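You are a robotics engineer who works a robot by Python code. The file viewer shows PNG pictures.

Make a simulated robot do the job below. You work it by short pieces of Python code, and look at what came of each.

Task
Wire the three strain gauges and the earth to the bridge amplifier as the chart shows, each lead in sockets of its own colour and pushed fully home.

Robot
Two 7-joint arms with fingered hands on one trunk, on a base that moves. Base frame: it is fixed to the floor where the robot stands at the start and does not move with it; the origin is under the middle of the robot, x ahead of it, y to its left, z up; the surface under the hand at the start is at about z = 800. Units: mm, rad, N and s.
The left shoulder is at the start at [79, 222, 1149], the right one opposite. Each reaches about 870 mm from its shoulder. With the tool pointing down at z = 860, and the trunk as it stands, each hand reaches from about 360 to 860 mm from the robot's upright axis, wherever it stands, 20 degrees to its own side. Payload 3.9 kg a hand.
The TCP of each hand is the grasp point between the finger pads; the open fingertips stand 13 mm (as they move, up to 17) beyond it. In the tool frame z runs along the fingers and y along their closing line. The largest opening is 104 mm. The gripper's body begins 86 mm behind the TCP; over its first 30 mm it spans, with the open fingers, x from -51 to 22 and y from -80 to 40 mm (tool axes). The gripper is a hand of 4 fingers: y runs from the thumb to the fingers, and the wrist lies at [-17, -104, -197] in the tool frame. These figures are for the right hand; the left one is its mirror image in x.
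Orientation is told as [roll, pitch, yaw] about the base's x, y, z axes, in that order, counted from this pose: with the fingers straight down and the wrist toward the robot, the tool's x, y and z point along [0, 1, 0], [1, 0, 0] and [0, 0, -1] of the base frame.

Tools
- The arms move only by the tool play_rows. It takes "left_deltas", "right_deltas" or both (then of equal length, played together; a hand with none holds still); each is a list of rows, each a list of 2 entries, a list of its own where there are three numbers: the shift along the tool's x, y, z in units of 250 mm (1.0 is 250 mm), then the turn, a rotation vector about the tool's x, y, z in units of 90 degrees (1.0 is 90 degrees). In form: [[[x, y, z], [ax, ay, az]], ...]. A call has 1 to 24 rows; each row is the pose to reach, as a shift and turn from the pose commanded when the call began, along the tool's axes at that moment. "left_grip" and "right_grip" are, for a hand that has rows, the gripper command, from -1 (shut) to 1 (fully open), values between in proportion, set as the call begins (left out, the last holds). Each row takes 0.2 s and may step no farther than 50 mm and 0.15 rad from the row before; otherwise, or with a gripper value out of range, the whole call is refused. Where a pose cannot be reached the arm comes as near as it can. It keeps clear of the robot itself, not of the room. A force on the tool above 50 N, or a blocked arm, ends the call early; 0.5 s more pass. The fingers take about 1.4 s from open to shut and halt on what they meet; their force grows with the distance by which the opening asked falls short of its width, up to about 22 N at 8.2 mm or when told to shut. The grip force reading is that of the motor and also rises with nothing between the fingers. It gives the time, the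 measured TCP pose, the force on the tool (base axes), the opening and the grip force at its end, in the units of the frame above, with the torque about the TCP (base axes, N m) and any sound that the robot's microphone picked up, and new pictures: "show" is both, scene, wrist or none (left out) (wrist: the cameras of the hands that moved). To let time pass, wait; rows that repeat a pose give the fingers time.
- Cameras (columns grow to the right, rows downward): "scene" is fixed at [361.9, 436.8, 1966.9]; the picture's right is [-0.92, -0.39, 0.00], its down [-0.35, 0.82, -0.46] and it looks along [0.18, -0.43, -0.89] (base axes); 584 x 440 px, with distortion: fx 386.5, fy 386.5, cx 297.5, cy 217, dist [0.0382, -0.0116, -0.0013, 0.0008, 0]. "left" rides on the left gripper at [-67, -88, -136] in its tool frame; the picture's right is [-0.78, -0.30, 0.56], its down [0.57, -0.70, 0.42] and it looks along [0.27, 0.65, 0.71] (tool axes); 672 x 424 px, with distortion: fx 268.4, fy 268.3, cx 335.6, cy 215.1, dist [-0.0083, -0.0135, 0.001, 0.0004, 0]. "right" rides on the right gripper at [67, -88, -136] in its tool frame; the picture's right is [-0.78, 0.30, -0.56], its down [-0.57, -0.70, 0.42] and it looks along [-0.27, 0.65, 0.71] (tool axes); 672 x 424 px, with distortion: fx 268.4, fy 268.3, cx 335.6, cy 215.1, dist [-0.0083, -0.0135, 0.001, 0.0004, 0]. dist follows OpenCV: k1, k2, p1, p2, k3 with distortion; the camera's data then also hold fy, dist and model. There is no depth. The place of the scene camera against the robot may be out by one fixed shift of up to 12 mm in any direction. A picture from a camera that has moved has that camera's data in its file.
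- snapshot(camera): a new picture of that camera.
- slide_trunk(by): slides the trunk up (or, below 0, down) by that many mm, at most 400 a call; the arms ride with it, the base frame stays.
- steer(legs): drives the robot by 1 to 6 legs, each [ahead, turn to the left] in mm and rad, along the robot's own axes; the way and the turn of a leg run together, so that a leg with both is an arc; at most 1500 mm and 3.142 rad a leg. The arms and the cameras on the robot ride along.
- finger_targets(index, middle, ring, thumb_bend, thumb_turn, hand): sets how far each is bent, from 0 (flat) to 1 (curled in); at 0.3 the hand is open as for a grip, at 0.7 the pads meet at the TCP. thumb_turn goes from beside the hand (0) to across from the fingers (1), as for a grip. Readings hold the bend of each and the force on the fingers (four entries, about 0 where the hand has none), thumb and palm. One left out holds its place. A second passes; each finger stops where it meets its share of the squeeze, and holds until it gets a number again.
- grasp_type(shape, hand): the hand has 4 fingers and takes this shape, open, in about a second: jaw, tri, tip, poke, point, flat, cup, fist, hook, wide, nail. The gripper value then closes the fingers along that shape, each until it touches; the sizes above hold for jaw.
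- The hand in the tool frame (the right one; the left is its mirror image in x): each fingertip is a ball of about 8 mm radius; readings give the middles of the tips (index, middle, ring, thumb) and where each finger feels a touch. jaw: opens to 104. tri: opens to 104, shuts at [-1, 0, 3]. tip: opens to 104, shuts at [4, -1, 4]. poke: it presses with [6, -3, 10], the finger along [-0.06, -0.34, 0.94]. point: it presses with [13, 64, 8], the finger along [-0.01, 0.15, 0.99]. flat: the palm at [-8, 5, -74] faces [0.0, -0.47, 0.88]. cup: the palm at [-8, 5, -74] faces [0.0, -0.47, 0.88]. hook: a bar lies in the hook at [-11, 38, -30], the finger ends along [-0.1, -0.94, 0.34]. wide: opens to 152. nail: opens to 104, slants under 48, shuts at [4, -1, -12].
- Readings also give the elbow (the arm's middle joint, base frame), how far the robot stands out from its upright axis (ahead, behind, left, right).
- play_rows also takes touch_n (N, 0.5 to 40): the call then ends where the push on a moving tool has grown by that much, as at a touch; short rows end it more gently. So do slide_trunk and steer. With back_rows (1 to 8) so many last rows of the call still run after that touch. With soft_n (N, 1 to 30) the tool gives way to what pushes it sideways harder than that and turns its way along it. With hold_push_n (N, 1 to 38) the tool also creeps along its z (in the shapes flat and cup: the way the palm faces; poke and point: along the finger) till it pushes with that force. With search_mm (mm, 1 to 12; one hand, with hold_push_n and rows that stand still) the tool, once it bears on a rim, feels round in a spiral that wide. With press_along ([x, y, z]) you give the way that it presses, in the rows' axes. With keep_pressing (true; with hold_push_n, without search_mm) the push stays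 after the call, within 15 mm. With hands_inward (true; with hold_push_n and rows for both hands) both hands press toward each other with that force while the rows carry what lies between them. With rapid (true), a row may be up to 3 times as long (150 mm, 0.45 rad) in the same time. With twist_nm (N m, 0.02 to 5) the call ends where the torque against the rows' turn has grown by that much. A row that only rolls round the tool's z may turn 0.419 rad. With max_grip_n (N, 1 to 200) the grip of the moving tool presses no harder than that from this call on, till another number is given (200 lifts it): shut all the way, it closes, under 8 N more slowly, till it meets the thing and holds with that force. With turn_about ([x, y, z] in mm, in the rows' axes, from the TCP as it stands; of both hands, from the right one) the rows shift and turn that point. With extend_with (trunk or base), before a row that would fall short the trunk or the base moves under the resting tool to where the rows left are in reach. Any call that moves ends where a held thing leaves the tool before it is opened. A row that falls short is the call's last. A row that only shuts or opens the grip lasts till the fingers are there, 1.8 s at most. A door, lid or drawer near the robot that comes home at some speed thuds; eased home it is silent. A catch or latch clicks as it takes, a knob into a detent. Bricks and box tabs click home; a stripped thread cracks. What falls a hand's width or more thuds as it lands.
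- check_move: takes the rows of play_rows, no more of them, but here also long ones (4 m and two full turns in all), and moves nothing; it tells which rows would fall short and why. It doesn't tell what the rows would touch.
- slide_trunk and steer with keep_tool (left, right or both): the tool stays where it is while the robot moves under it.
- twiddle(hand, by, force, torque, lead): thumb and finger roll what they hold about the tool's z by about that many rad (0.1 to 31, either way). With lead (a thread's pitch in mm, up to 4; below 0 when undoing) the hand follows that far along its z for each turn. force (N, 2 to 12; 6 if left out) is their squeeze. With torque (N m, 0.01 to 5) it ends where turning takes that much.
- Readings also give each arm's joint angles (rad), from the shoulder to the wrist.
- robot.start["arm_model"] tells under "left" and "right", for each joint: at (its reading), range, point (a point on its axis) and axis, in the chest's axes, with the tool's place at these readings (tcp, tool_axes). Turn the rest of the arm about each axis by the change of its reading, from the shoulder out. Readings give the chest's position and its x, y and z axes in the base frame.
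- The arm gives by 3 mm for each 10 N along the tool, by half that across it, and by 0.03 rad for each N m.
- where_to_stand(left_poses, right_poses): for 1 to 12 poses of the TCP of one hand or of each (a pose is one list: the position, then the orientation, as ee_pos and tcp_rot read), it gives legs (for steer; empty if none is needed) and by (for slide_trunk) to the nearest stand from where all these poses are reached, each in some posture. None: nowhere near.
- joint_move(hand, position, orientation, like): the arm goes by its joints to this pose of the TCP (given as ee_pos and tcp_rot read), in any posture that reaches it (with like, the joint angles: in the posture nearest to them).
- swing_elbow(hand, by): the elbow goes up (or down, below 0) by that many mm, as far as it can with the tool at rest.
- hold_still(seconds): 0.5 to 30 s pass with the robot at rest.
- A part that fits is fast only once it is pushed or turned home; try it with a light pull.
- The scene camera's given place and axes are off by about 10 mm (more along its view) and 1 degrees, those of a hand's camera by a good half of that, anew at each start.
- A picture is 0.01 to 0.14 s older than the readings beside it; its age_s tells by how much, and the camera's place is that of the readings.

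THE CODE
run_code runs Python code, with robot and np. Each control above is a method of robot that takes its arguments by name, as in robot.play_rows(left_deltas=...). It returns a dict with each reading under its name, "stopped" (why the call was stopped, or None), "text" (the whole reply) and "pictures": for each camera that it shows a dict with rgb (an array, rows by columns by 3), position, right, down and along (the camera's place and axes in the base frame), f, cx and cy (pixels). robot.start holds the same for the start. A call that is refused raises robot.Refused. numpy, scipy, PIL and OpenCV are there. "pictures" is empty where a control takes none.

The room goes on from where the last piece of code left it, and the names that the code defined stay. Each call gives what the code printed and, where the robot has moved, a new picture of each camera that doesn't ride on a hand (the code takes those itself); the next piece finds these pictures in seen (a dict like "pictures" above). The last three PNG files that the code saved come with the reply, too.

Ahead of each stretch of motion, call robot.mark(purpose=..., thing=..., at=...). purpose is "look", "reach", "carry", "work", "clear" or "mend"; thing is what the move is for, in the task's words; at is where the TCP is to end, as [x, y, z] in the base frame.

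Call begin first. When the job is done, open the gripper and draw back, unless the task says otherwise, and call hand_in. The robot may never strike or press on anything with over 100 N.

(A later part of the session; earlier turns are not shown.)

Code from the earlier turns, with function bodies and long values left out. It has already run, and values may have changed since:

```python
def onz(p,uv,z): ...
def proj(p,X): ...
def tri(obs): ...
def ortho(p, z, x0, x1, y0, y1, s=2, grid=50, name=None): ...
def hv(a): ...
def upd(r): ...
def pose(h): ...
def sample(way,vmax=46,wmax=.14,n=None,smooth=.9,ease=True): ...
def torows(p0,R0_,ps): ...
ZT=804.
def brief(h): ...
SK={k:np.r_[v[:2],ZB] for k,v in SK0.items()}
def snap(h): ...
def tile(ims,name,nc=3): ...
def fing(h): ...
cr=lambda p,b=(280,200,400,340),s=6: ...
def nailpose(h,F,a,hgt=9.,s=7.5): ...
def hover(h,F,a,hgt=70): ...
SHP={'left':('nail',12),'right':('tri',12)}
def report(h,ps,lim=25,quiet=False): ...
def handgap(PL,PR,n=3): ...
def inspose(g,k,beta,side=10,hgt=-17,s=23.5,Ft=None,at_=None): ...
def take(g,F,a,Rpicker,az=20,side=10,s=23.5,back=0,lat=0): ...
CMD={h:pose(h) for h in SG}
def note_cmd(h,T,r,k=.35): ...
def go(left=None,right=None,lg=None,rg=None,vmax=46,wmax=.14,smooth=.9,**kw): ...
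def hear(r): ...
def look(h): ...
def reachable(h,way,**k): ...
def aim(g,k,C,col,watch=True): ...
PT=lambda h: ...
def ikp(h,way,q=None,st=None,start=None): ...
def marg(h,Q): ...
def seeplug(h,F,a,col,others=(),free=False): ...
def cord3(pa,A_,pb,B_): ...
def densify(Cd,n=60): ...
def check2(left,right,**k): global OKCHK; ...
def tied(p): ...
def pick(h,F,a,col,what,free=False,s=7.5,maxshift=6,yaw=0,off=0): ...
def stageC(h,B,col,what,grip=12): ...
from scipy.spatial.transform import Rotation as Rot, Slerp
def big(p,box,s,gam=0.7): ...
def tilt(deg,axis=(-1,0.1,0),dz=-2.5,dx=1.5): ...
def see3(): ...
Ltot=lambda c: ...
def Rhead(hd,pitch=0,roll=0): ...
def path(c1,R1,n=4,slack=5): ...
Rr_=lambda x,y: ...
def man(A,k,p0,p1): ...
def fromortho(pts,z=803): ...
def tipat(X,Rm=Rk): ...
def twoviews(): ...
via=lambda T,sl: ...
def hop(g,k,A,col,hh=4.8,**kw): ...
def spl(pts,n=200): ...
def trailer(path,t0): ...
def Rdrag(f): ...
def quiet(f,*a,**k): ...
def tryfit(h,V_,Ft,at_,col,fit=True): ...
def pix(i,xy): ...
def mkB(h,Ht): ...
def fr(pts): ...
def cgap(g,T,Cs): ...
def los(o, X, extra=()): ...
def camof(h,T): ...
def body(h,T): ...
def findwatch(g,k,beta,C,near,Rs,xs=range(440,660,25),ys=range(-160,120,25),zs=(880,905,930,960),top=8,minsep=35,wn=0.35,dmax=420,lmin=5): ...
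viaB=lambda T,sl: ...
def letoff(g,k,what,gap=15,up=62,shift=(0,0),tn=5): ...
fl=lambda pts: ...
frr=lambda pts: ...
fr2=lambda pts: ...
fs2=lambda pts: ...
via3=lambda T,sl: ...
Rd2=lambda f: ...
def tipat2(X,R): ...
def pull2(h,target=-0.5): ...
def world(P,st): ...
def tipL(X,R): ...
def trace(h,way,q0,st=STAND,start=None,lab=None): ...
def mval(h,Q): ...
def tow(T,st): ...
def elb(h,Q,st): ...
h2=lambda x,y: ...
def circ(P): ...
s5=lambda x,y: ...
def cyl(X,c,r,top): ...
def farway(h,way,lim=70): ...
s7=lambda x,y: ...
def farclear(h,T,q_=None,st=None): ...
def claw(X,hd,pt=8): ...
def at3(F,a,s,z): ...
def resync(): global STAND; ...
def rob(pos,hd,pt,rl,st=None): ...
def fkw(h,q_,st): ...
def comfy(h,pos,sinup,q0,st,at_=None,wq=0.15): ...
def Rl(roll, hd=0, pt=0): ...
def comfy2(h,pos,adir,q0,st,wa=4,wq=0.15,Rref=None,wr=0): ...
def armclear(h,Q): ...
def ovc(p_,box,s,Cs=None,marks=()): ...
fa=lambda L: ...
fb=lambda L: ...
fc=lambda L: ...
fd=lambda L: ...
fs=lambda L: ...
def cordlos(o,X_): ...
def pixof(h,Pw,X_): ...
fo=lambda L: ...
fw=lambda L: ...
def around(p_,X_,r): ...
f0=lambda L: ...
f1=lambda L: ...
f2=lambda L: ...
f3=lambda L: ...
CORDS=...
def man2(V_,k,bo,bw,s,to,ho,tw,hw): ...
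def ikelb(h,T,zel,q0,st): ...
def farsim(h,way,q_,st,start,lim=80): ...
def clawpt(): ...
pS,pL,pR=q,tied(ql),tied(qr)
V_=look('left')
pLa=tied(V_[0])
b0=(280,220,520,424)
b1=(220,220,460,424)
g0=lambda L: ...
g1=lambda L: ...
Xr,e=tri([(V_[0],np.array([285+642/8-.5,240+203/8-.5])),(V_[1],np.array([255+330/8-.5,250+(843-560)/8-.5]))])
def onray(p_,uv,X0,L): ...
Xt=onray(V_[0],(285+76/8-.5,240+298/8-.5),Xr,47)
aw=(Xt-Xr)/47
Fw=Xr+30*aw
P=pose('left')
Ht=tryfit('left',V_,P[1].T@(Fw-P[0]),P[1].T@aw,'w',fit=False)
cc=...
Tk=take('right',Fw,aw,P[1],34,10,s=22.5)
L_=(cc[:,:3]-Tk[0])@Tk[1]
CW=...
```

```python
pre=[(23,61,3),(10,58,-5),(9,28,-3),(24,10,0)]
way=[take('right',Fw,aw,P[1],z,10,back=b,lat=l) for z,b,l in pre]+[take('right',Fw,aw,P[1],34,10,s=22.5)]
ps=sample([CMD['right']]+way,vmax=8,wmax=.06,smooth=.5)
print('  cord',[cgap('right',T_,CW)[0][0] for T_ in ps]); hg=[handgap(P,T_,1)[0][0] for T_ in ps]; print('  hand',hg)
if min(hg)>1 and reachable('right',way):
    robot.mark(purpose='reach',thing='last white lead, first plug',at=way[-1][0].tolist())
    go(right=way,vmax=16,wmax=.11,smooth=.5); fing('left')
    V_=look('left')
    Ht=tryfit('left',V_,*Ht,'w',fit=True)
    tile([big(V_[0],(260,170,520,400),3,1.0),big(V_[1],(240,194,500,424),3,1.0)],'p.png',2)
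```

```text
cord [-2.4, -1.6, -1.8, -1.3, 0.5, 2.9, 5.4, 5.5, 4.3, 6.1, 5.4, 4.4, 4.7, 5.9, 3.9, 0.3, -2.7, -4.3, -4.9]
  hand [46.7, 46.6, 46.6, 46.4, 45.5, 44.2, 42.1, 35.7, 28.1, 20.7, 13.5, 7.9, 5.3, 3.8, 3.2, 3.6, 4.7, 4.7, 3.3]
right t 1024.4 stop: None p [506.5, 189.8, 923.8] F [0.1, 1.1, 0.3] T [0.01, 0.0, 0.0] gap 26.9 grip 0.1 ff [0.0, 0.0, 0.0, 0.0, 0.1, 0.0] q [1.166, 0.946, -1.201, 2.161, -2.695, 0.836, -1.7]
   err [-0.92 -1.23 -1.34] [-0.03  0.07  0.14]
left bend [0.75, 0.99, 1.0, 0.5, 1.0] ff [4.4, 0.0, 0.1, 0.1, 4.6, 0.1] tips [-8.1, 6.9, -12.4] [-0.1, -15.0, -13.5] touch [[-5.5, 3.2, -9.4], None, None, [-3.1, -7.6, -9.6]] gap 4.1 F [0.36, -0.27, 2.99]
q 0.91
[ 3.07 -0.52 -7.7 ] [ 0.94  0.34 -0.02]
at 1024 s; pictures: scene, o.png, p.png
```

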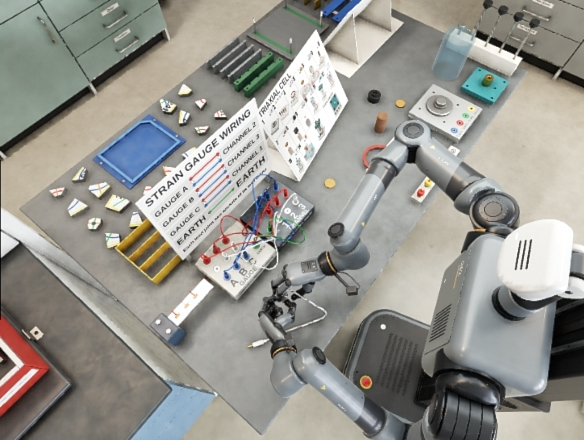

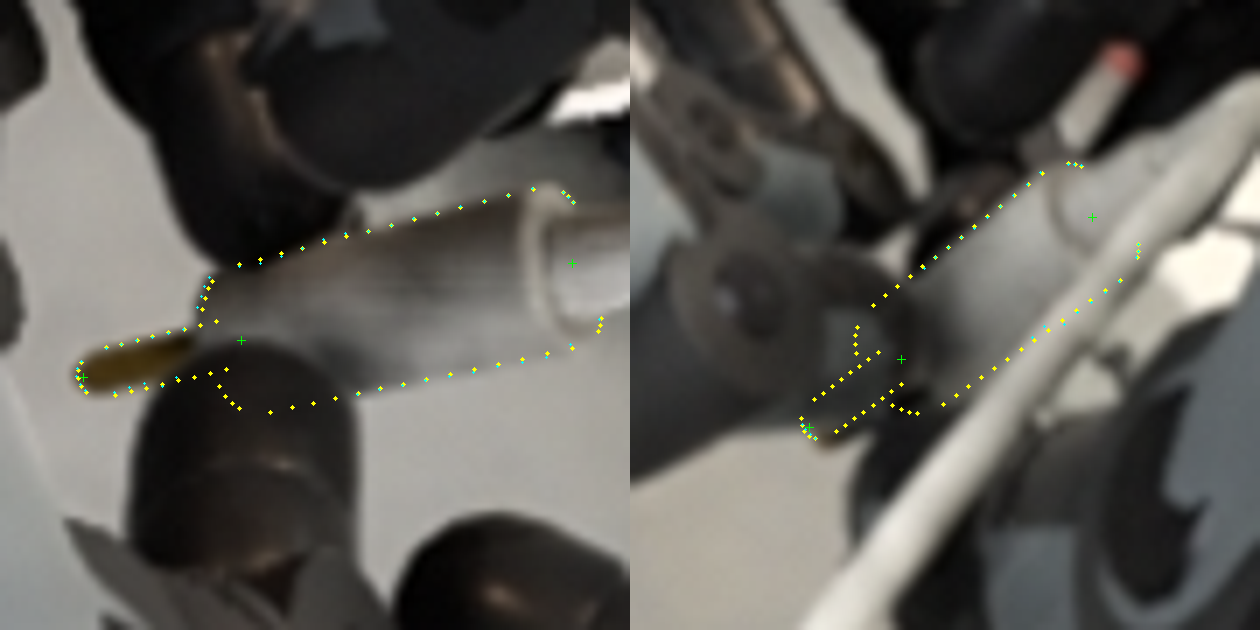

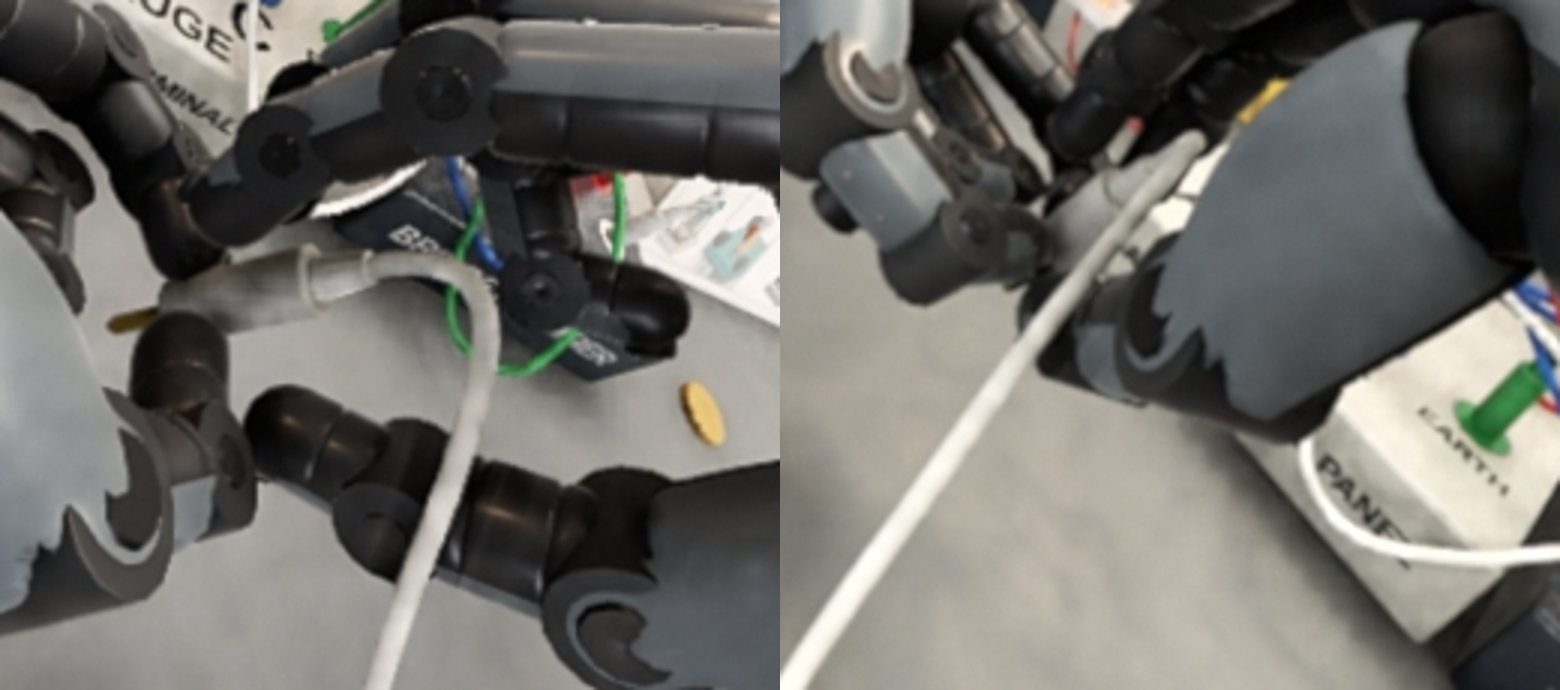

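```python
B,Fw,aw=mkB('left',Ht); d=B[2]-22.5*B[3]-PT('right'); B=(B[0],B[1],B[2],B[3],d); print(B)
if np.linalg.norm(d)<5:
    C=stageC('left',B,'w','last white lead, first plug'); print(C)
    q=snap('scene'); ortho(q,ZT+5,330,770,-100,480,2,50,'p.png')
```

```text
(array([ 3.07, -0.52, -7.7 ]), array([ 0.94,  0.34, -0.02]), array([-1.21, -1.25, 24.95]), array([ 0.  , -0.21,  0.98]), array([ 0.74,  2.26, -1.03]))
right bend [0.7, 0.69, 1.0, 0.68, 1.0] ff [4.1, 5.5, 0.1, 0.0, 8.8, 0.0] tips [6.6, 6.7, 4.7] [-0.4, -12.6, 3.3] touch [[2.2, 2.4, 4.6], [-8.0, 5.5, 4.2], None, [-1.6, -6.4, 3.4]] gap 1.2 F [-0.14, -0.23, 0.18]
left bend [0.75, 0.99, 1.0, 0.5, 1.0] ff [4.3, 0.1, 0.0, 0.1, 4.6, 0.1] tips [-8.1, 6.9, -12.4] [-0.1, -15.0, -13.5] touch [[-5.1, 2.7, -9.0], None, None, [-2.8, -8.2, -10.4]] gap 4.0 F [-0.04, -0.05, -0.47]
right bend [0.7, 0.69, 1.0, 0.68, 1.0] ff [3.8, 5.7, 0.1, 0.0, 8.6, 0.0] tips [6.6, 6.7, 4.7] [-0.3, -10.9, 3.1] touch [[2.0, 3.1, 3.7], [-8.4, 4.9, 4.4], None, [-2.0, -5.6, 4.5]] gap 1.2 F [-0.14, -0.23, 0.18]
held F [-3.31 -4.79 26.3 ] a [-0.05 -0.21  0.98] tip [-4.09 -8.3  42.92] theta 87.3 side -11.9 grip s 23.1
(array([-3.31, -4.79, 26.3 ]), array([-0.05, -0.21,  0.98]))
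at 1029 s; pictures: scene, o.png, p.png
```

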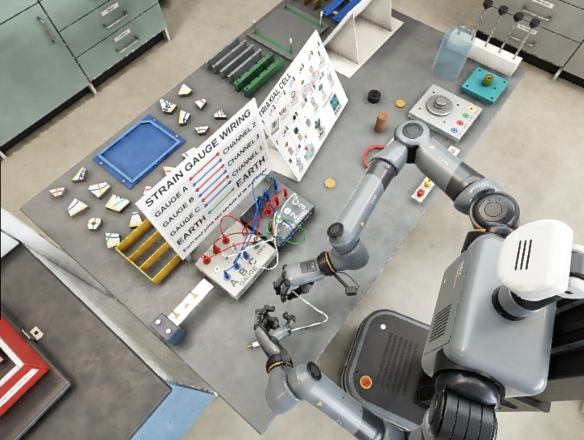

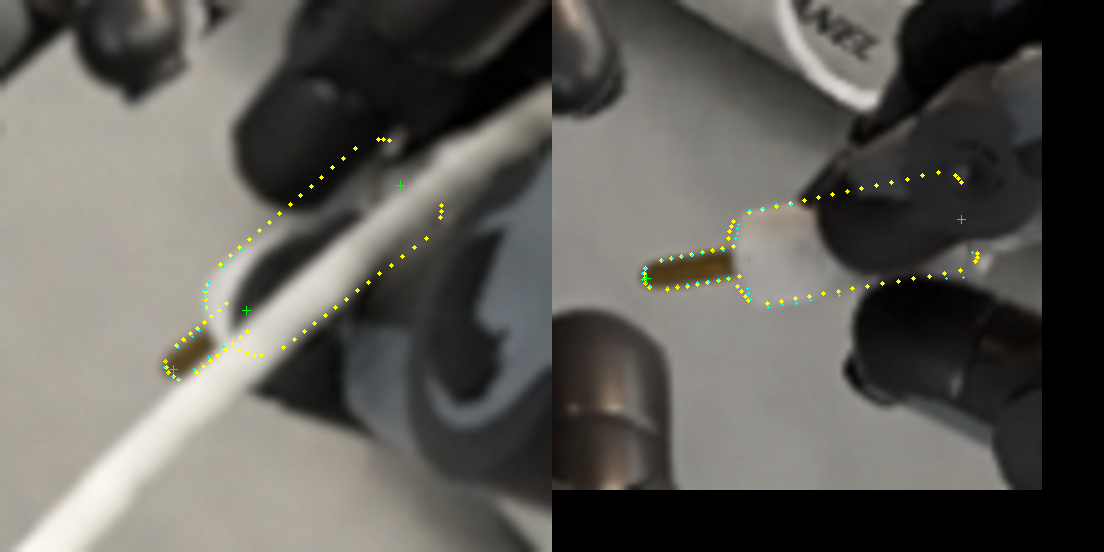

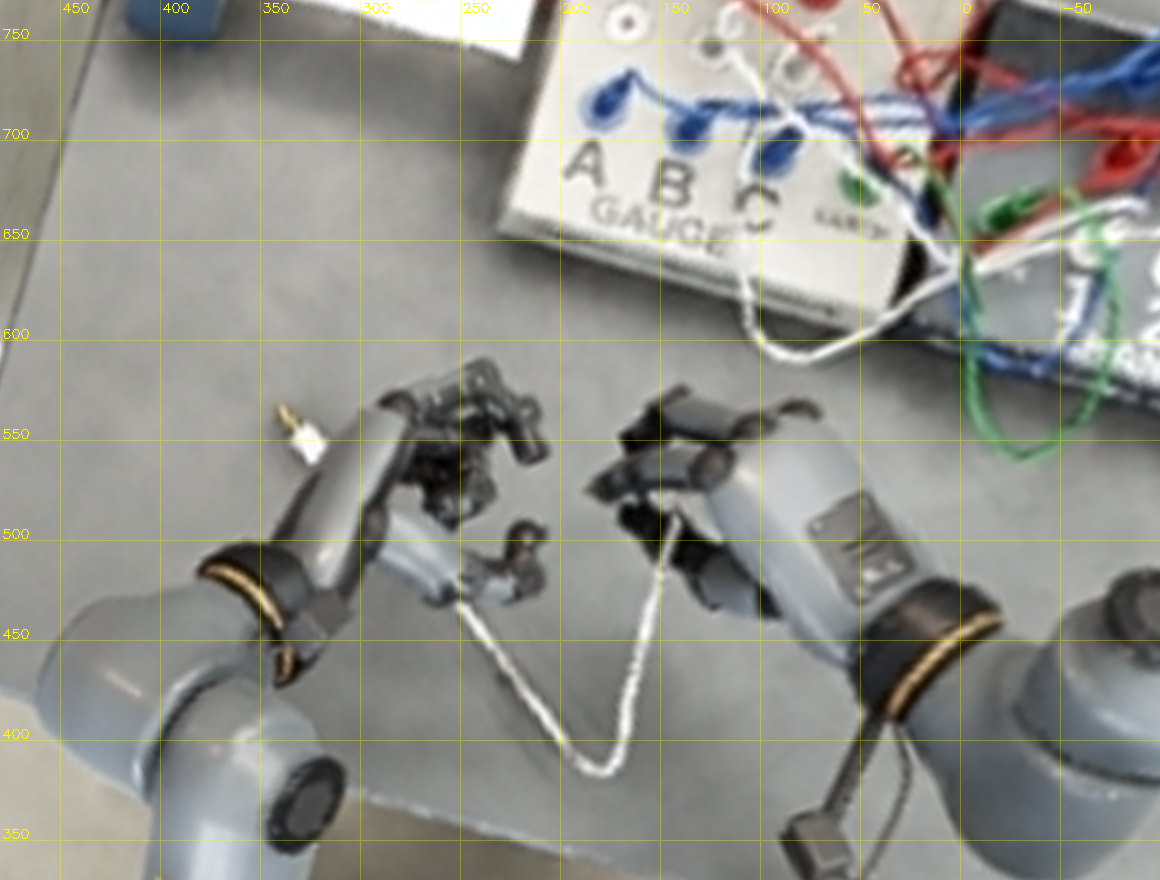

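```python
FB=np.array([555,332,805.2]); aB=hv(41)
pL2=snap('left'); print(proj(pL2,FB))
SHP['right']=('tri',8)
Hh=hover('left',FB,aB,66); p,R=CMD['left']; sl=Slerp([0,1],Rot.from_matrix([R,Hh[1]]))
via=[(p+[5,45,0],sl(.35).as_matrix())]
SHP['left']=('nail',24); PS=check2(via+[Hh],[CMD['right']]); print(marg('left',ikp('left',via+[Hh,nailpose('left',FB,aB)])))
if OKCHK:
    robot.mark(purpose='reach',thing='last white lead, second plug',at=nailpose('left',FB,aB)[0].tolist())
    go(left=via+[Hh]); FB,aB=seeplug('left',FB,aB,'w')
```

```text
[119.61 233.48]
left 13 rows {}
right 13 rows {}
hands (27.6, 'itip', 'itip') 0
['every row is in reach']
m0.26(j4) |q6|min 1.21 e0
left t 1032.1 stop: None p [551.6, 350.0, 852.4] F [-0.5, -0.1, 0.4] T [0.0, -0.02, 0.01] gap 25.9 grip 0.0 ff [0.0, 0.0, 0.0, 0.1, 0.0, 0.1] q [0.155, 0.796, -0.161, 2.103, 0.96, -1.314, -0.093]
   err [ 1.23 -0.   -0.57] [-0.07 -0.09 -0.22]
plug [554.64 331.47 805.17] phi 40.5 tilt -0.0 q 0.51
footprint []
at 1032 s; pictures: scene, o.png
```

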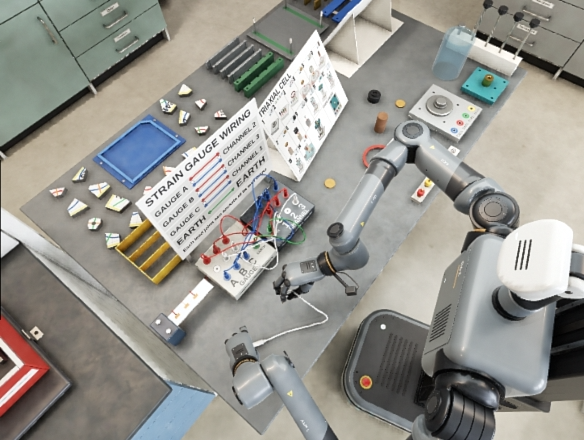

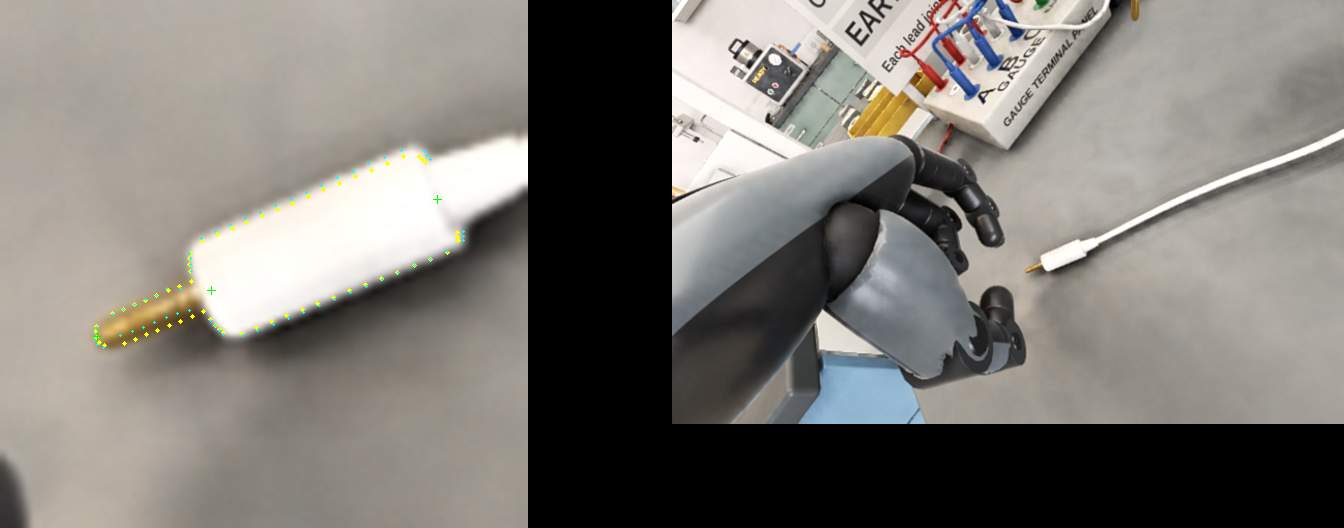

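```python
pL3=snap('left')
H=pick('left',FB,aB,'w','last white lead, second plug',s=8.5); print(H)
k='2w'; Xc=SK[k]+[0,0,30]
for p_ in (pL,pR,pLa,pS): print(proj(p_,SK[k]).round(0),np.array(p_['position']).round(0))
BX=[around(pL,Xc,60),around(pR,Xc,60),around(pLa,Xc,60),around(pS,Xc,30)]; print(BX)
mk=[SK[k]+[0,0,h_] for h_ in (0,20,40,60)]
tile([ovc(pL,BX[0],7,marks=mk),ovc(pR,BX[1],7,marks=mk),ovc(pLa,BX[2],7,marks=mk),ovc(pS,BX[3],14,marks=mk)],'p.png',2)
```

```text
plug [554.64 331.47 805.17] phi 40.5 tilt -0.0 q 0.56
left t 1033.0 stop: None p [552.7, 329.5, 806.8] F [-0.6, 0.8, -0.4] T [0.02, 0.03, -0.01] gap 25.9 grip 0.1 ff [0.0, 0.0, 0.0, 0.0, 0.0, 0.0] q [0.138, 0.744, -0.264, 2.051, 0.864, -1.225, -0.103]
   err [ 1.06  0.31 -1.17] [-0.05  0.12 -0.2 ]
left t 1034.7 stop: stopped in row 6 (left hand): the force on the tool changed by as much as was asked; the commanded pose now lies on the row's line, as far along as the tool got p [552.1, 329.2, 794.5] F [0.0, 0.3, -0.2] T [-0.02, 0.0, -0.02] gap 21.7 grip 5.3 ff [0.0, 0.1, 0.0, 0.1, 0.0, 0.0] q [0.126, 0.737, -0.276, 2.035, 0.852, -1.201, -0.113]
  !! ["stopped in row 6 (left hand): the force on the tool changed by as much as was asked; the commanded pose now lies on the row's line, as far along as the tool got"]
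left bend [0.73, 0.95, 0.97, 0.5, 1.0] ff [0.0, 0.1, 0.0, 0.1, 0.0, 0.0] tips [-8.4, 16.2, -13.0] [-1.3, -19.3, -14.5] touch [[-5.1, 2.7, -9.0], None, None, [-2.8, -8.2, -10.4]] gap 21.7 F [-0.04, -0.05, -0.47]
(array([559.49, 312.54, 807.53]), array([536.24, 340.29, 808.98])) aim [548.17 325.95 805.17]
tips above table 9.1
left t 1036.5 stop: None p [550.9, 329.1, 795.2] F [-0.9, 0.1, 3.2] T [0.0, 0.04, 0.01] gap 8.6 grip 5.0 ff [5.0, 0.1, 0.0, 0.1, 5.2, 0.1] q [0.124, 0.737, -0.276, 2.037, 0.852, -1.199, -0.115]
left bend [0.75, 0.99, 1.0, 0.5, 1.0] ff [5.0, 0.1, 0.0, 0.1, 5.2, 0.1] tips [-8.0, 8.7, -11.9] [0.2, -13.7, -14.1] touch [[-7.0, 4.6, -9.9], None, None, [-2.9, -8.6, -10.1]] gap 8.6 F [-0.29, -0.05, 3.83]
left t 1037.3 stop: None p [550.8, 330.0, 809.4] F [0.0, 0.7, 0.5] T [-0.03, 0.04, -0.02] gap 7.9 grip 4.7 ff [3.5, 0.1, 0.1, 0.0, 3.3, 0.0] q [0.134, 0.75, -0.258, 2.061, 0.869, -1.227, -0.099]
left bend [0.75, 0.99, 1.0, 0.5, 1.0] ff [3.5, 0.1, 0.1, 0.0, 3.3, 0.0] tips [-8.0, 8.7, -11.9] [-0.7, -14.2, -14.5] touch [[-6.6, 3.7, -12.5], None, None, [-2.8, -8.8, -12.0]] gap 7.9 F [-0.29, -0.05, 3.83]
held F [  2.53  -3.04 -10.16] a [ 0.98  0.21 -0.06] tip [ 19.13   0.46 -11.22] theta -3.6 side 11.9 grip s 6.4
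(array([  2.53,  -3.04, -10.16]), array([ 0.98,  0.21, -0.06]))
[509. 200.] [ 353.  108. 1032.]
[256. 211.] [ 413. -127. 1157.]
[447. 238.] [ 461.  286. 1021.]
[287. 210.] [ 366.  445. 1960.]
[(437, 120, 557, 240), (199, 137, 319, 257), (405, 169, 525, 289), (256, 175, 316, 235)]
at 1037 s; pictures: scene, o.png, p.png
```

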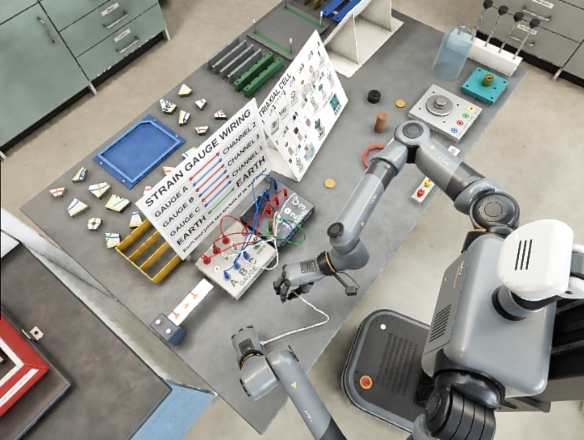

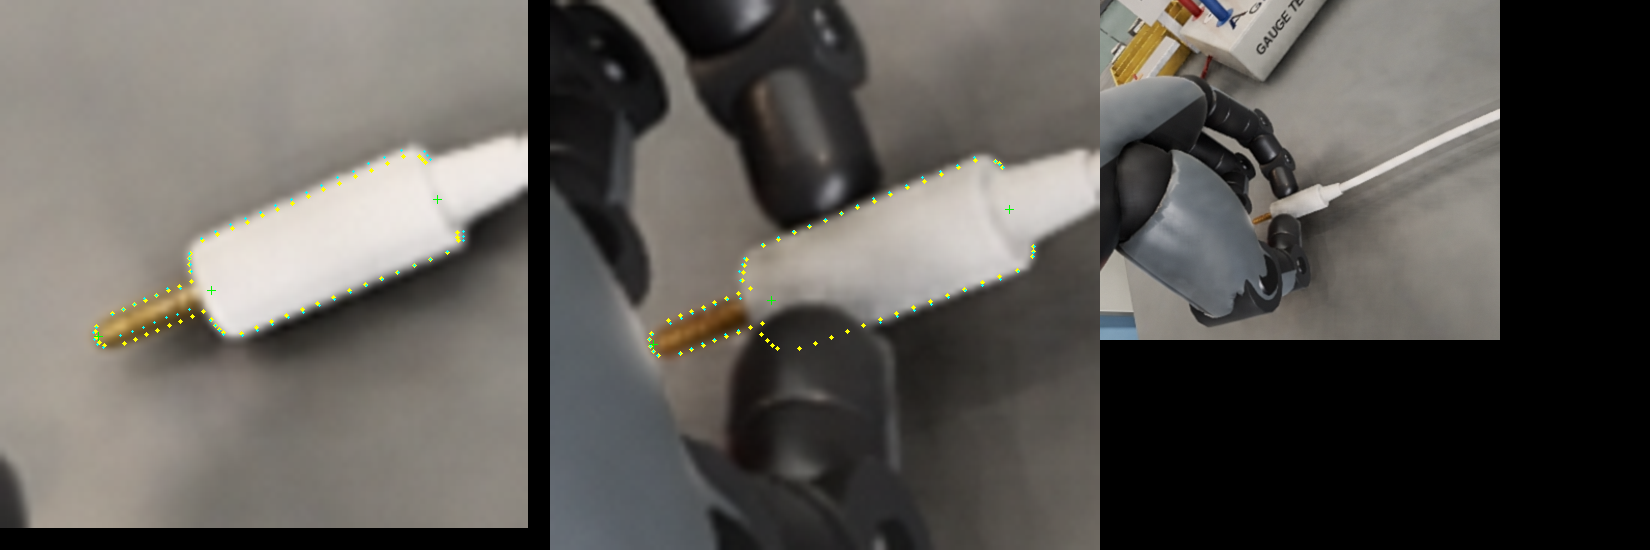

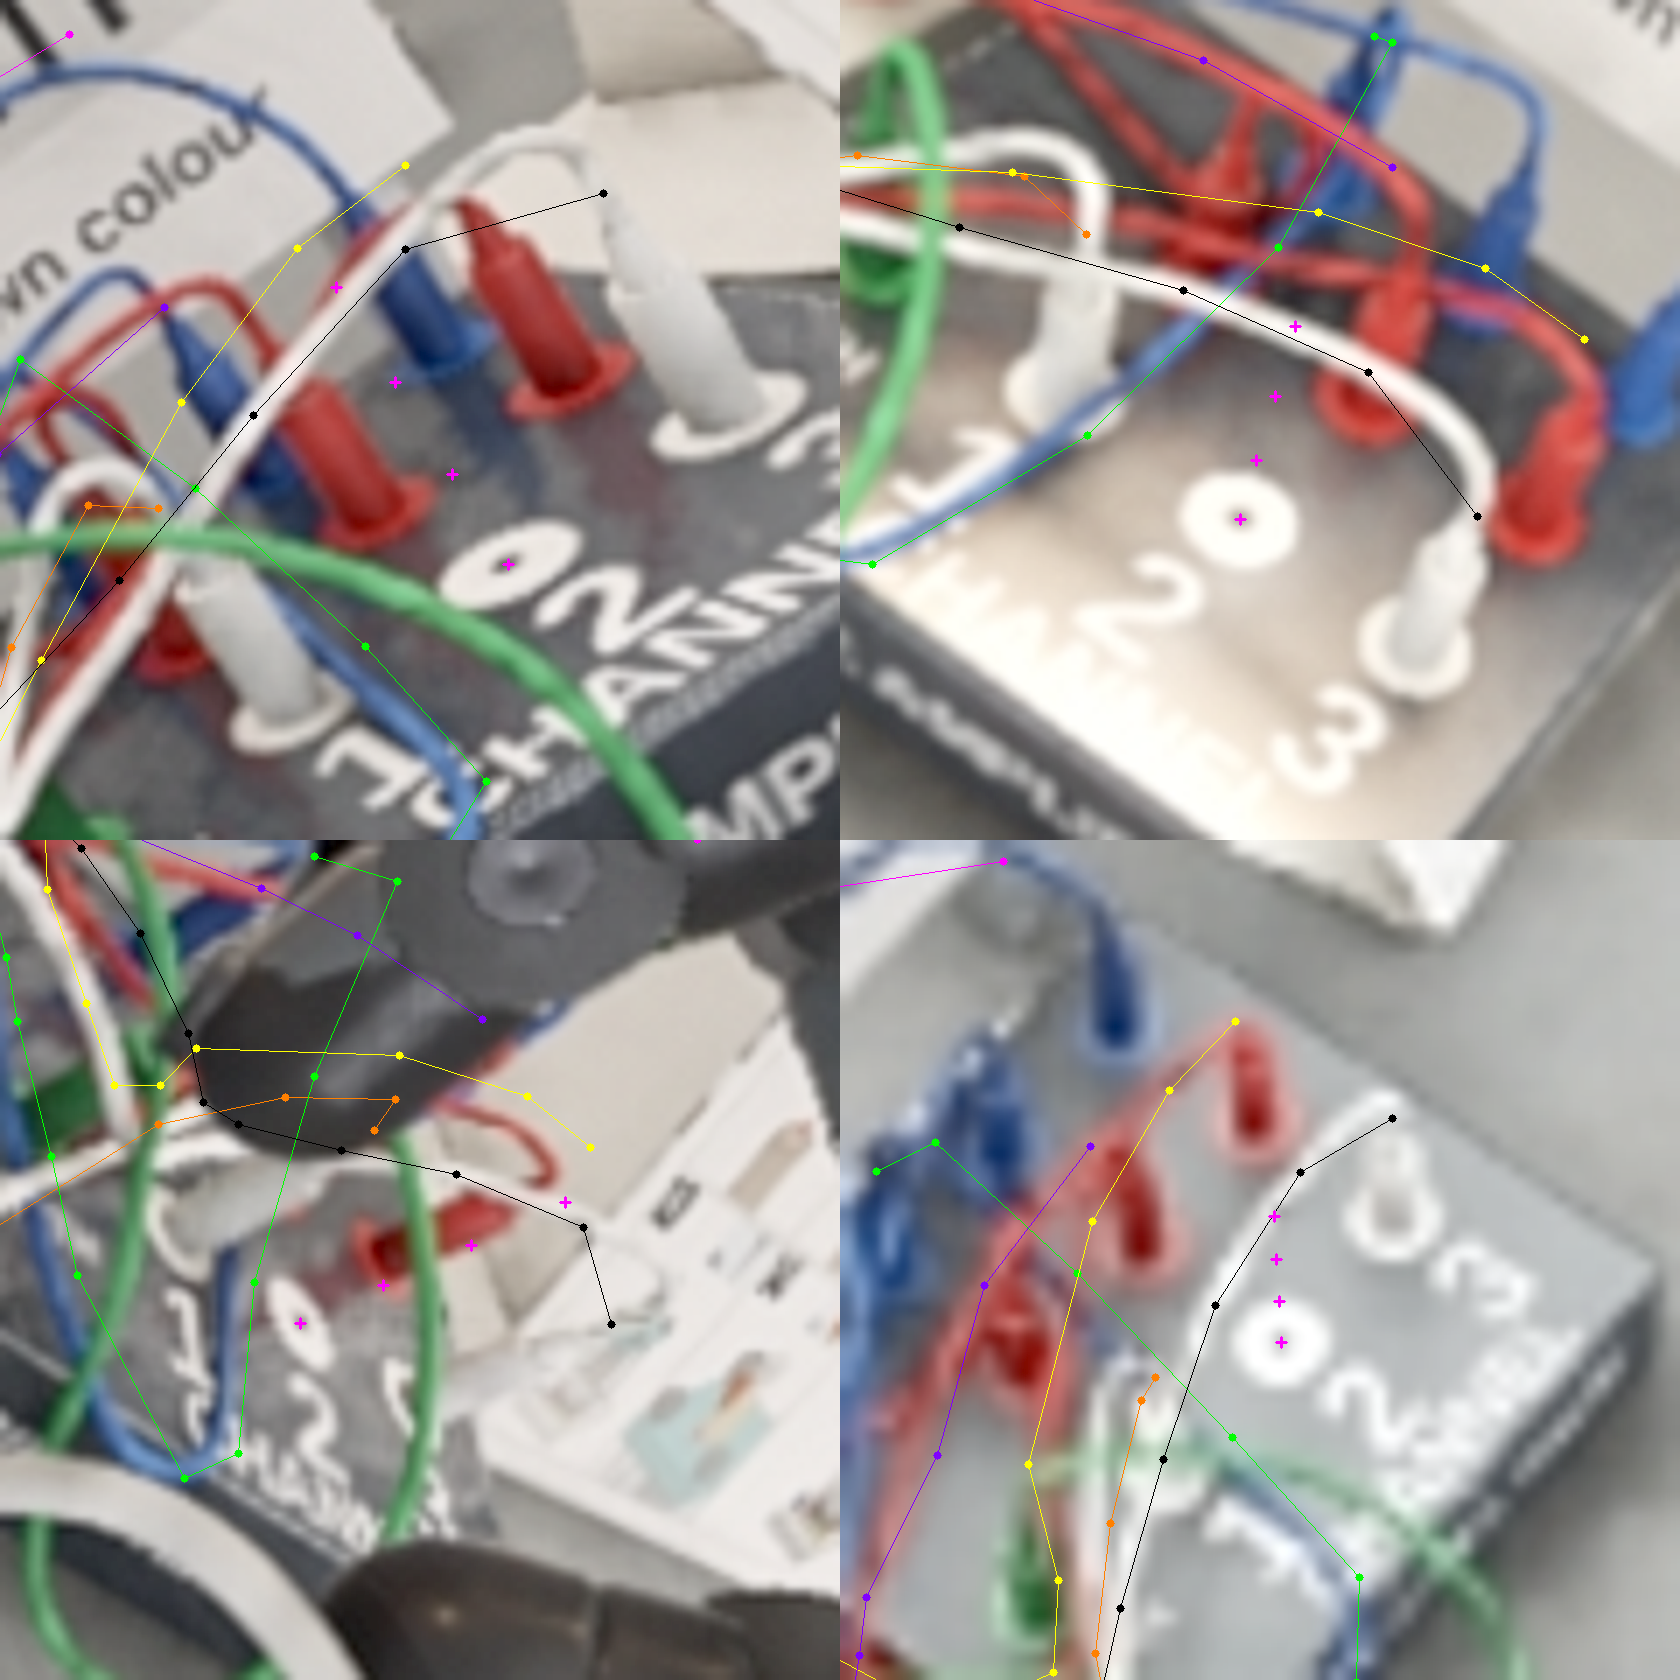

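```python
f0=lambda L:[(BX[0][0]+x/7-.5,BX[0][1]+y/7-.5) for x,y in L]
f1=lambda L:[(BX[1][0]+(x-840)/7-.5,BX[1][1]+y/7-.5) for x,y in L]
f3=lambda L:[(BX[3][0]+(x-840)/14-.5,BX[3][1]+(y-840)/14-.5) for x,y in L]
np.set_printoptions(suppress=True,precision=1)
print('wB',cord3(pL,f0([(100,670),(200,510),(300,350),(380,260),(450,185),(540,140)]),pR,f1([(840,220),(960,252),(1100,272),(1220,305),(1330,350),(1420,400),(1475,455),(1485,510)])))
print('gr',cord3(pL,f0([(20,545),(150,537),(300,560),(450,620),(580,720),(680,835)]),pR,f1([(895,45),(925,100),(935,200),(925,300),(895,410),(850,520),(800,620),(750,720)])))
CORDS[5]=CORDS[5][:9]+[(622,7,885),(630,-30,885),(634,-66,893),(631,-88,901),(625,-108,907),(618,-126,906),(615,-130,890)]
CORDS.append([(650,-4,890),(648,-15,908),(635,-35,906),(612,-48,898),(585,-52,884),(555,-45,860),(530,-15,840),(560,10,865),(600,22,890),(640,35,908),(665,55,908),(669,62,890)])
allc=np.vstack([densify(np.array(c,float)[:,:3]) for c in CORDS])
SHP['right']=('tri',8); SHP['left']=('nail',6); g='right'
for beta in (-10,0,10,20,30):
    Tl=inspose(g,k,beta,Ft=C[0],at_=C[1]); T=inspose(g,k,beta,hgt=5,Ft=C[0],at_=C[1]); o=camof(g,T); Q=ikp(g,[(T[0]+[0,0,60],T[1]),Tl])
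    print(beta,marg(g,Q),o.round(0),cordlos(o,SK[k]),cordlos(o,SK[k]+[0,0,6]),cgap(g,Tl,[CORDS[i] for i in (2,4,5,6,7)])); report(g,[Tl])
```

```text
wB [[ 629.2  -19.   879.6    0. ]
 [ 633.9  -51.8  886.7    0. ]
 [ 628.   -78.7  899.2    0. ]
 [ 625.3  -97.6  902.9    0.1]
 [ 620.2 -111.2  907.     0.1]
 [ 615.7 -125.5  904.3    0.1]]
gr [[632.8 -21.6 904.4   0.2]
 [614.7 -31.5 899.    0.2]
 [594.2 -37.9 890.5   0.3]
 [574.6 -40.  879.3   0.2]
 [560.3 -38.6 864.5   0.2]
 [551.7 -36.  848.2   0.1]]
-10 m0.20(j5) |q6|min 0.89 e0 [ 550.   18. 1011.] 6.9 9.2 [(28.4, 'idip'), (9.4, 'idip'), (-1.0, 'rpip'), (11.0, 'ipip'), (13.7, 'tmcp')]
right 1 rows {'boxes': (9.9, 'tn2', 0), 'plug1w': (22.2, 'itip', 0), 'plug3w': (17.9, 'rdip', 0), 'plug2r': (10.9, 'idip', 0)}
0 m0.21(j5) |q6|min 0.87 e0 [ 532.    3. 1011.] 11.7 13.7 [(24.9, 'idip'), (10.4, 'idip'), (-2.0, 'rdip'), (12.3, 'ipip'), (19.2, 'tmcp')]
right 1 rows {'boxes': (9.9, 'tn2', 0), 'plug1w': (20.0, 'itip', 0), 'plug3w': (15.9, 'rdip', 0), 'plug2r': (12.5, 'mdip', 0)}
10 m0.21(j5) |q6|min 0.85 e0 [ 518.  -15. 1011.] 17.1 18.6 [(21.5, 'idip'), (10.8, 'mpip'), (-7.4, 'rdip'), (14.4, 'ipip'), (24.1, 'tip_')]
right 1 rows {'boxes': (9.9, 'tn2', 0), 'plug1w': (18.1, 'itip', 0), 'plug3w': (15.1, 'rdip', 0), 'plug2r': (10.3, 'mdip', 0)}
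20 m0.22(j5) |q6|min 0.72 e0 [ 506.  -35. 1011.] 22.8 24.1 [(18.2, 'idip'), (8.2, 'rpip'), (-8.2, 'rdip'), (13.7, 'mpip'), (27.4, 'tip_')]
right 1 rows {'boxes': (9.9, 'tn2', 0), 'plug1w': (15.2, 'idip', 0), 'plug3w': (15.5, 'rdip', 0), 'plug2r': (9.0, 'mdip', 0)}
30 m0.23(j5) |q6|min 0.51 e0 [ 499.  -57. 1011.] 28.9 29.1 [(15.4, 'idip'), (6.0, 'rpip'), (-3.8, 'rdip'), (11.6, 'mpip'), (26.1, 'ipip')]
right 1 rows {'boxes': (9.9, 'tn2', 0), 'plug1w': (12.4, 'idip', 0), 'plug3w': (17.3, 'rdip', 0), 'plug2r': (8.6, 'mdip', 0)}
at 1037 s; pictures: none, as the robot has not moved
```

```python
CORDS[5]=CORDS[5][:9]+[(622,7,884),(629,-19,880),(634,-52,887),(628,-79,899),(625.3,-98,903),(620,-111,907),(616,-125,904),(615,-130,890)]
CORDS[7]=[(650,-4,890),(646,-10,905),(633,-22,904),(615,-31,899),(594,-38,890),(575,-40,879),(560,-39,864),(552,-36,848),(535,-10,835),(560,15,865),(600,25,890),(640,38,908),(665,55,908),(669,62,890)]
allc=np.vstack([densify(np.array(c,float)[:,:3]) for c in CORDS])
beta=0
Ws=findwatch('right',k,beta,C,np.array([490,90,880.]),[(hd,pt,rl) for hd in (-20,-5,10,25) for pt in (-15,-30) for rl in (0,-20)],xs=range(440,540,20),ys=range(20,140,20),zs=(860,885,910),top=12,minsep=28,wn=0.6)
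for W_ in Ws:
    o=camof('left',W_); print(o.round(0),cordlos(o,SK[k]),cordlos(o,SK[k]+[0,0,6]),pixof('left',W_,SK[k]),marg('left',ikp('left',[W_])))
```

```text
[480.  60. 860.] (25, -30, 0) dist 266 sep 38 los 21.3 gap 55
[480.  80. 885.] (25, -30, 0) dist 278 sep 33 los 19.5 gap 55
[480.  40. 860.] (25, -30, 0) dist 264 sep 43 los 21.3 gap 48
[500.  60. 860.] (25, -30, -20) dist 270 sep 32 los 19.9 gap 58
[480.  20. 860.] (25, -30, 0) dist 265 sep 47 los 21.4 gap 45
[500.  40. 860.] (25, -30, -20) dist 266 sep 36 los 19.7 gap 51
[500.  60. 860.] (10, -30, 0) dist 278 sep 32 los 21.6 gap 47
[480.  60. 860.] (25, -30, -20) dist 288 sep 33 los 20.3 gap 72
[460.  40. 860.] (25, -30, 0) dist 283 sep 43 los 21.6 gap 63
[480.  80. 860.] (25, -30, -20) dist 292 sep 28 los 20.6 gap 79
[460.  20. 860.] (25, -15, 0) dist 277 sep 45 los 18.5 gap 47
[480.  40. 860.] (25, -30, -20) dist 285 sep 37 los 20.2 gap 64
[378. -62. 934.] 31.1 29.5 [575.  75.] m0.28(j4) |q6|min 1.20 e0
[378. -42. 959.] 30.8 29.5 [623.  90.] m0.25(j4) |q6|min 1.21 e0
[378. -82. 934.] 31.1 29.5 [541.  92.] m0.23(j2) |q6|min 1.20 e0
[385. -35. 952.] 30.7 29.4 [593. 177.] m0.21(j2) |q6|min 1.10 e0
[ 378. -102.  934.] 31.1 29.5 [511. 109.] m0.19(j2) |q6|min 1.20 e0
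[385. -55. 952.] 31.0 29.5 [558. 181.] m0.19(j2) |q6|min 1.12 e0
[370. -31. 934.] 30.8 29.4 [512. 101.] m0.29(j4) |q6|min 1.18 e0
[365. -35. 952.] 30.8 29.4 [584. 167.] m0.23(j2) |q6|min 1.10 e0
[358. -82. 934.] 31.1 29.5 [536.  86.] m0.24(j2) |q6|min 1.20 e0
[365. -15. 952.] 30.2 29.2 [618. 163.] m0.25(j2) |q6|min 1.08 e0
[379. -92. 969.] 31.1 29.5 [492.  71.] m0.11(j6) |q6|min 1.23 e0
[365. -55. 952.] 31.0 29.5 [552. 172.] m0.20(j2) |q6|min 1.12 e0
at 1037 s; pictures: none, as the robot has not moved
```

```python
from scipy.interpolate import PchipInterpolator
from scipy.spatial.transform import RotationSpline
def timed(h,keys,n):
    ts=[0]+[t for t,_ in keys]; Ps=[CMD[h]]+[T_ for _,T_ in keys]
    u=np.arange(1,n+1)/n; u=u-0.6*np.sin(2*np.pi*u)/(2*np.pi)
    pos=PchipInterpolator(ts,np.array([P_[0] for P_ in Ps]))(u); sl=Slerp(ts,Rot.from_matrix([P_[1] for P_ in Ps]))
    return [(pos[i],sl(min(u[i],1)).as_matrix()) for i in range(n)]
def go2(PS,run=True,**kw):
    for h in PS:
        L=[CMD[h]]+PS[h]; st=max(np.linalg.norm(b[0]-a[0]) for a,b in zip(L,L[1:])); ro=max(Rot.from_matrix(b[1]@a[1].T).magnitude() for a,b in zip(L,L[1:])); print(h,'max step',round(st,1),round(ro,3)); report(h,PS[h])
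    gp=[handgap(a,b,1)[0] for a,b in zip(PS['left'],PS['right'])]; print('hands',min(gp)); print('dist',[round(np.linalg.norm(a[0]-b[0])) for a,b in zip(PS['left'],PS['right'])])
    args={h+'_deltas':torows(*CMD[h],PS[h]) for h in PS}
    t=robot.check_move(**args)['text']; ok='every row is in reach' in t and min(gp)[0]>15; print(ok)
    if not (run and ok): return
    r=upd(robot.play_rows(**args,**kw))
    for h in PS: note_cmd(h,PS[h][-1],r); brief(h)
    hear(r); return r
T=inspose(g,k,beta,hgt=30,Ft=C[0],at_=C[1]); T=(T[0]+[-16,1,0],T[1])
Ww=(np.array([478,58,872.]),Rhead(15,-28,-5))
sl=Slerp([0,1],Rot.from_matrix([CMD['right'][1],T[1]])); sll=Slerp([0,1],Rot.from_matrix([CMD['left'][1],Ww[1]]))
n=20
PS={'right':timed('right',[(.2,(np.array([540,110,970.]),sl(.3).as_matrix())),(.45,(np.array([585,-15,985.]),sl(.75).as_matrix())),(.68,(T[0]+[-2,4,52],T[1])),(1,T)],n),
    'left':timed('left',[(.2,(np.array([540,312,845.]),sll(.1).as_matrix())),(.45,(np.array([508,225,875.]),sll(.4).as_matrix())),(.68,(np.array([488,140,880.]),sll(.7).as_matrix())),(1,Ww)],n)}
go2(PS,run=False); print([min(x[0] for x in cgap('right',P_,CORDS)) for P_ in PS['right']]); print(min(min(x[0] for x in cgap('left',P_,CORDS)) for P_ in PS['left']), pixof('left',Ww,SK[k]))
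```

```text
right max step 41.6 0.116
right 20 rows {}
left max step 34.3 0.111
left 20 rows {'table': (19.7, 'itip', 0)}
hands (75.0, 'imcp', 'cam')
dist [191, 198, 206, 215, 226, 240, 253, 264, 273, 278, 280, 273, 257, 242, 230, 221, 214, 208, 204, 201]
True
[129.7, 127.7, 125.6, 120.4, 114.2, 99.0, 83.4, 77.8, 77.1, 73.4, 67.4, 54.7, 47.0, 38.6, 30.2, 22.6, 16.0, 10.8, 6.8, 3.3]
75.1 [528. 119.]
at 1037 s; pictures: scene
```

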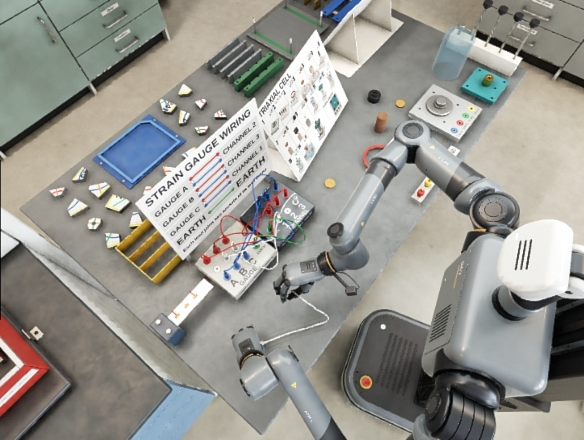

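```python
robot.mark(purpose='carry',thing='white plug to Channel 2 white socket',at=inspose(g,k,beta,Ft=C[0],at_=C[1])[0].tolist())
r=go2(PS); fing('right'); fing('left')
A=aim(g,k,C,'w'); tile([cr(A[2][0],(0,0,672,424),1),cr(A[2][1],(0,0,672,424),1)],'p.png',2)
```

```text
right max step 41.6 0.116
right 20 rows {}
left max step 34.3 0.111
left 20 rows {'table': (19.7, 'itip', 0)}
hands (75.0, 'imcp', 'cam')
dist [191, 198, 206, 215, 226, 240, 253, 264, 273, 278, 280, 273, 257, 242, 230, 221, 214, 208, 204, 201]
True
right t 1041.6 stop: None p [609.8, -86.3, 918.2] F [0.2, 0.2, 0.6] T [-0.01, 0.01, 0.0] gap 1.2 grip 8.2 ff [4.2, 6.3, 0.0, 0.1, 8.1, 0.0] q [1.192, 1.309, -1.18, 1.991, -2.389, 1.196, -1.709]
left t 1041.6 stop: None p [478.6, 56.6, 871.4] F [0.0, -0.4, -0.1] T [-0.02, -0.02, 0.02] gap 7.8 grip 5.1 ff [3.4, 0.0, 0.0, 0.0, 3.3, 0.0] q [0.236, 0.093, -1.133, 1.899, -0.88, -1.644, 1.342]
right bend [0.7, 0.69, 1.0, 0.68, 1.0] ff [4.2, 6.3, 0.0, 0.1, 8.1, 0.0] tips [6.6, 6.7, 4.7] [-0.3, -10.9, 3.1] touch [[1.6, 3.2, 3.9], [-8.4, 4.7, 3.1], None, [-1.6, -4.2, 4.2]] gap 1.2 F [0.0, -0.12, 0.37]
left bend [0.75, 0.99, 1.0, 0.5, 1.0] ff [3.4, 0.0, 0.0, 0.0, 3.3, 0.0] tips [-8.0, 8.7, -11.9] [-0.7, -14.2, -14.5] touch [[-6.9, 3.8, -11.4], None, None, [-2.1, -8.1, -12.3]] gap 7.8 F [-0.29, -0.05, 3.83]
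sockets used [1, 1]
held F [-3.6 -4.5 26.4] a [-0.  -0.2  1. ] tip [-4.2 -7.3 43.1] theta 87.9 side -9.6 grip s 23.6
tip - socket [-15.2   0.1  30.9] axis [ 0. -0. -1.]
at 1043 s; pictures: scene, o.png, p.png
```

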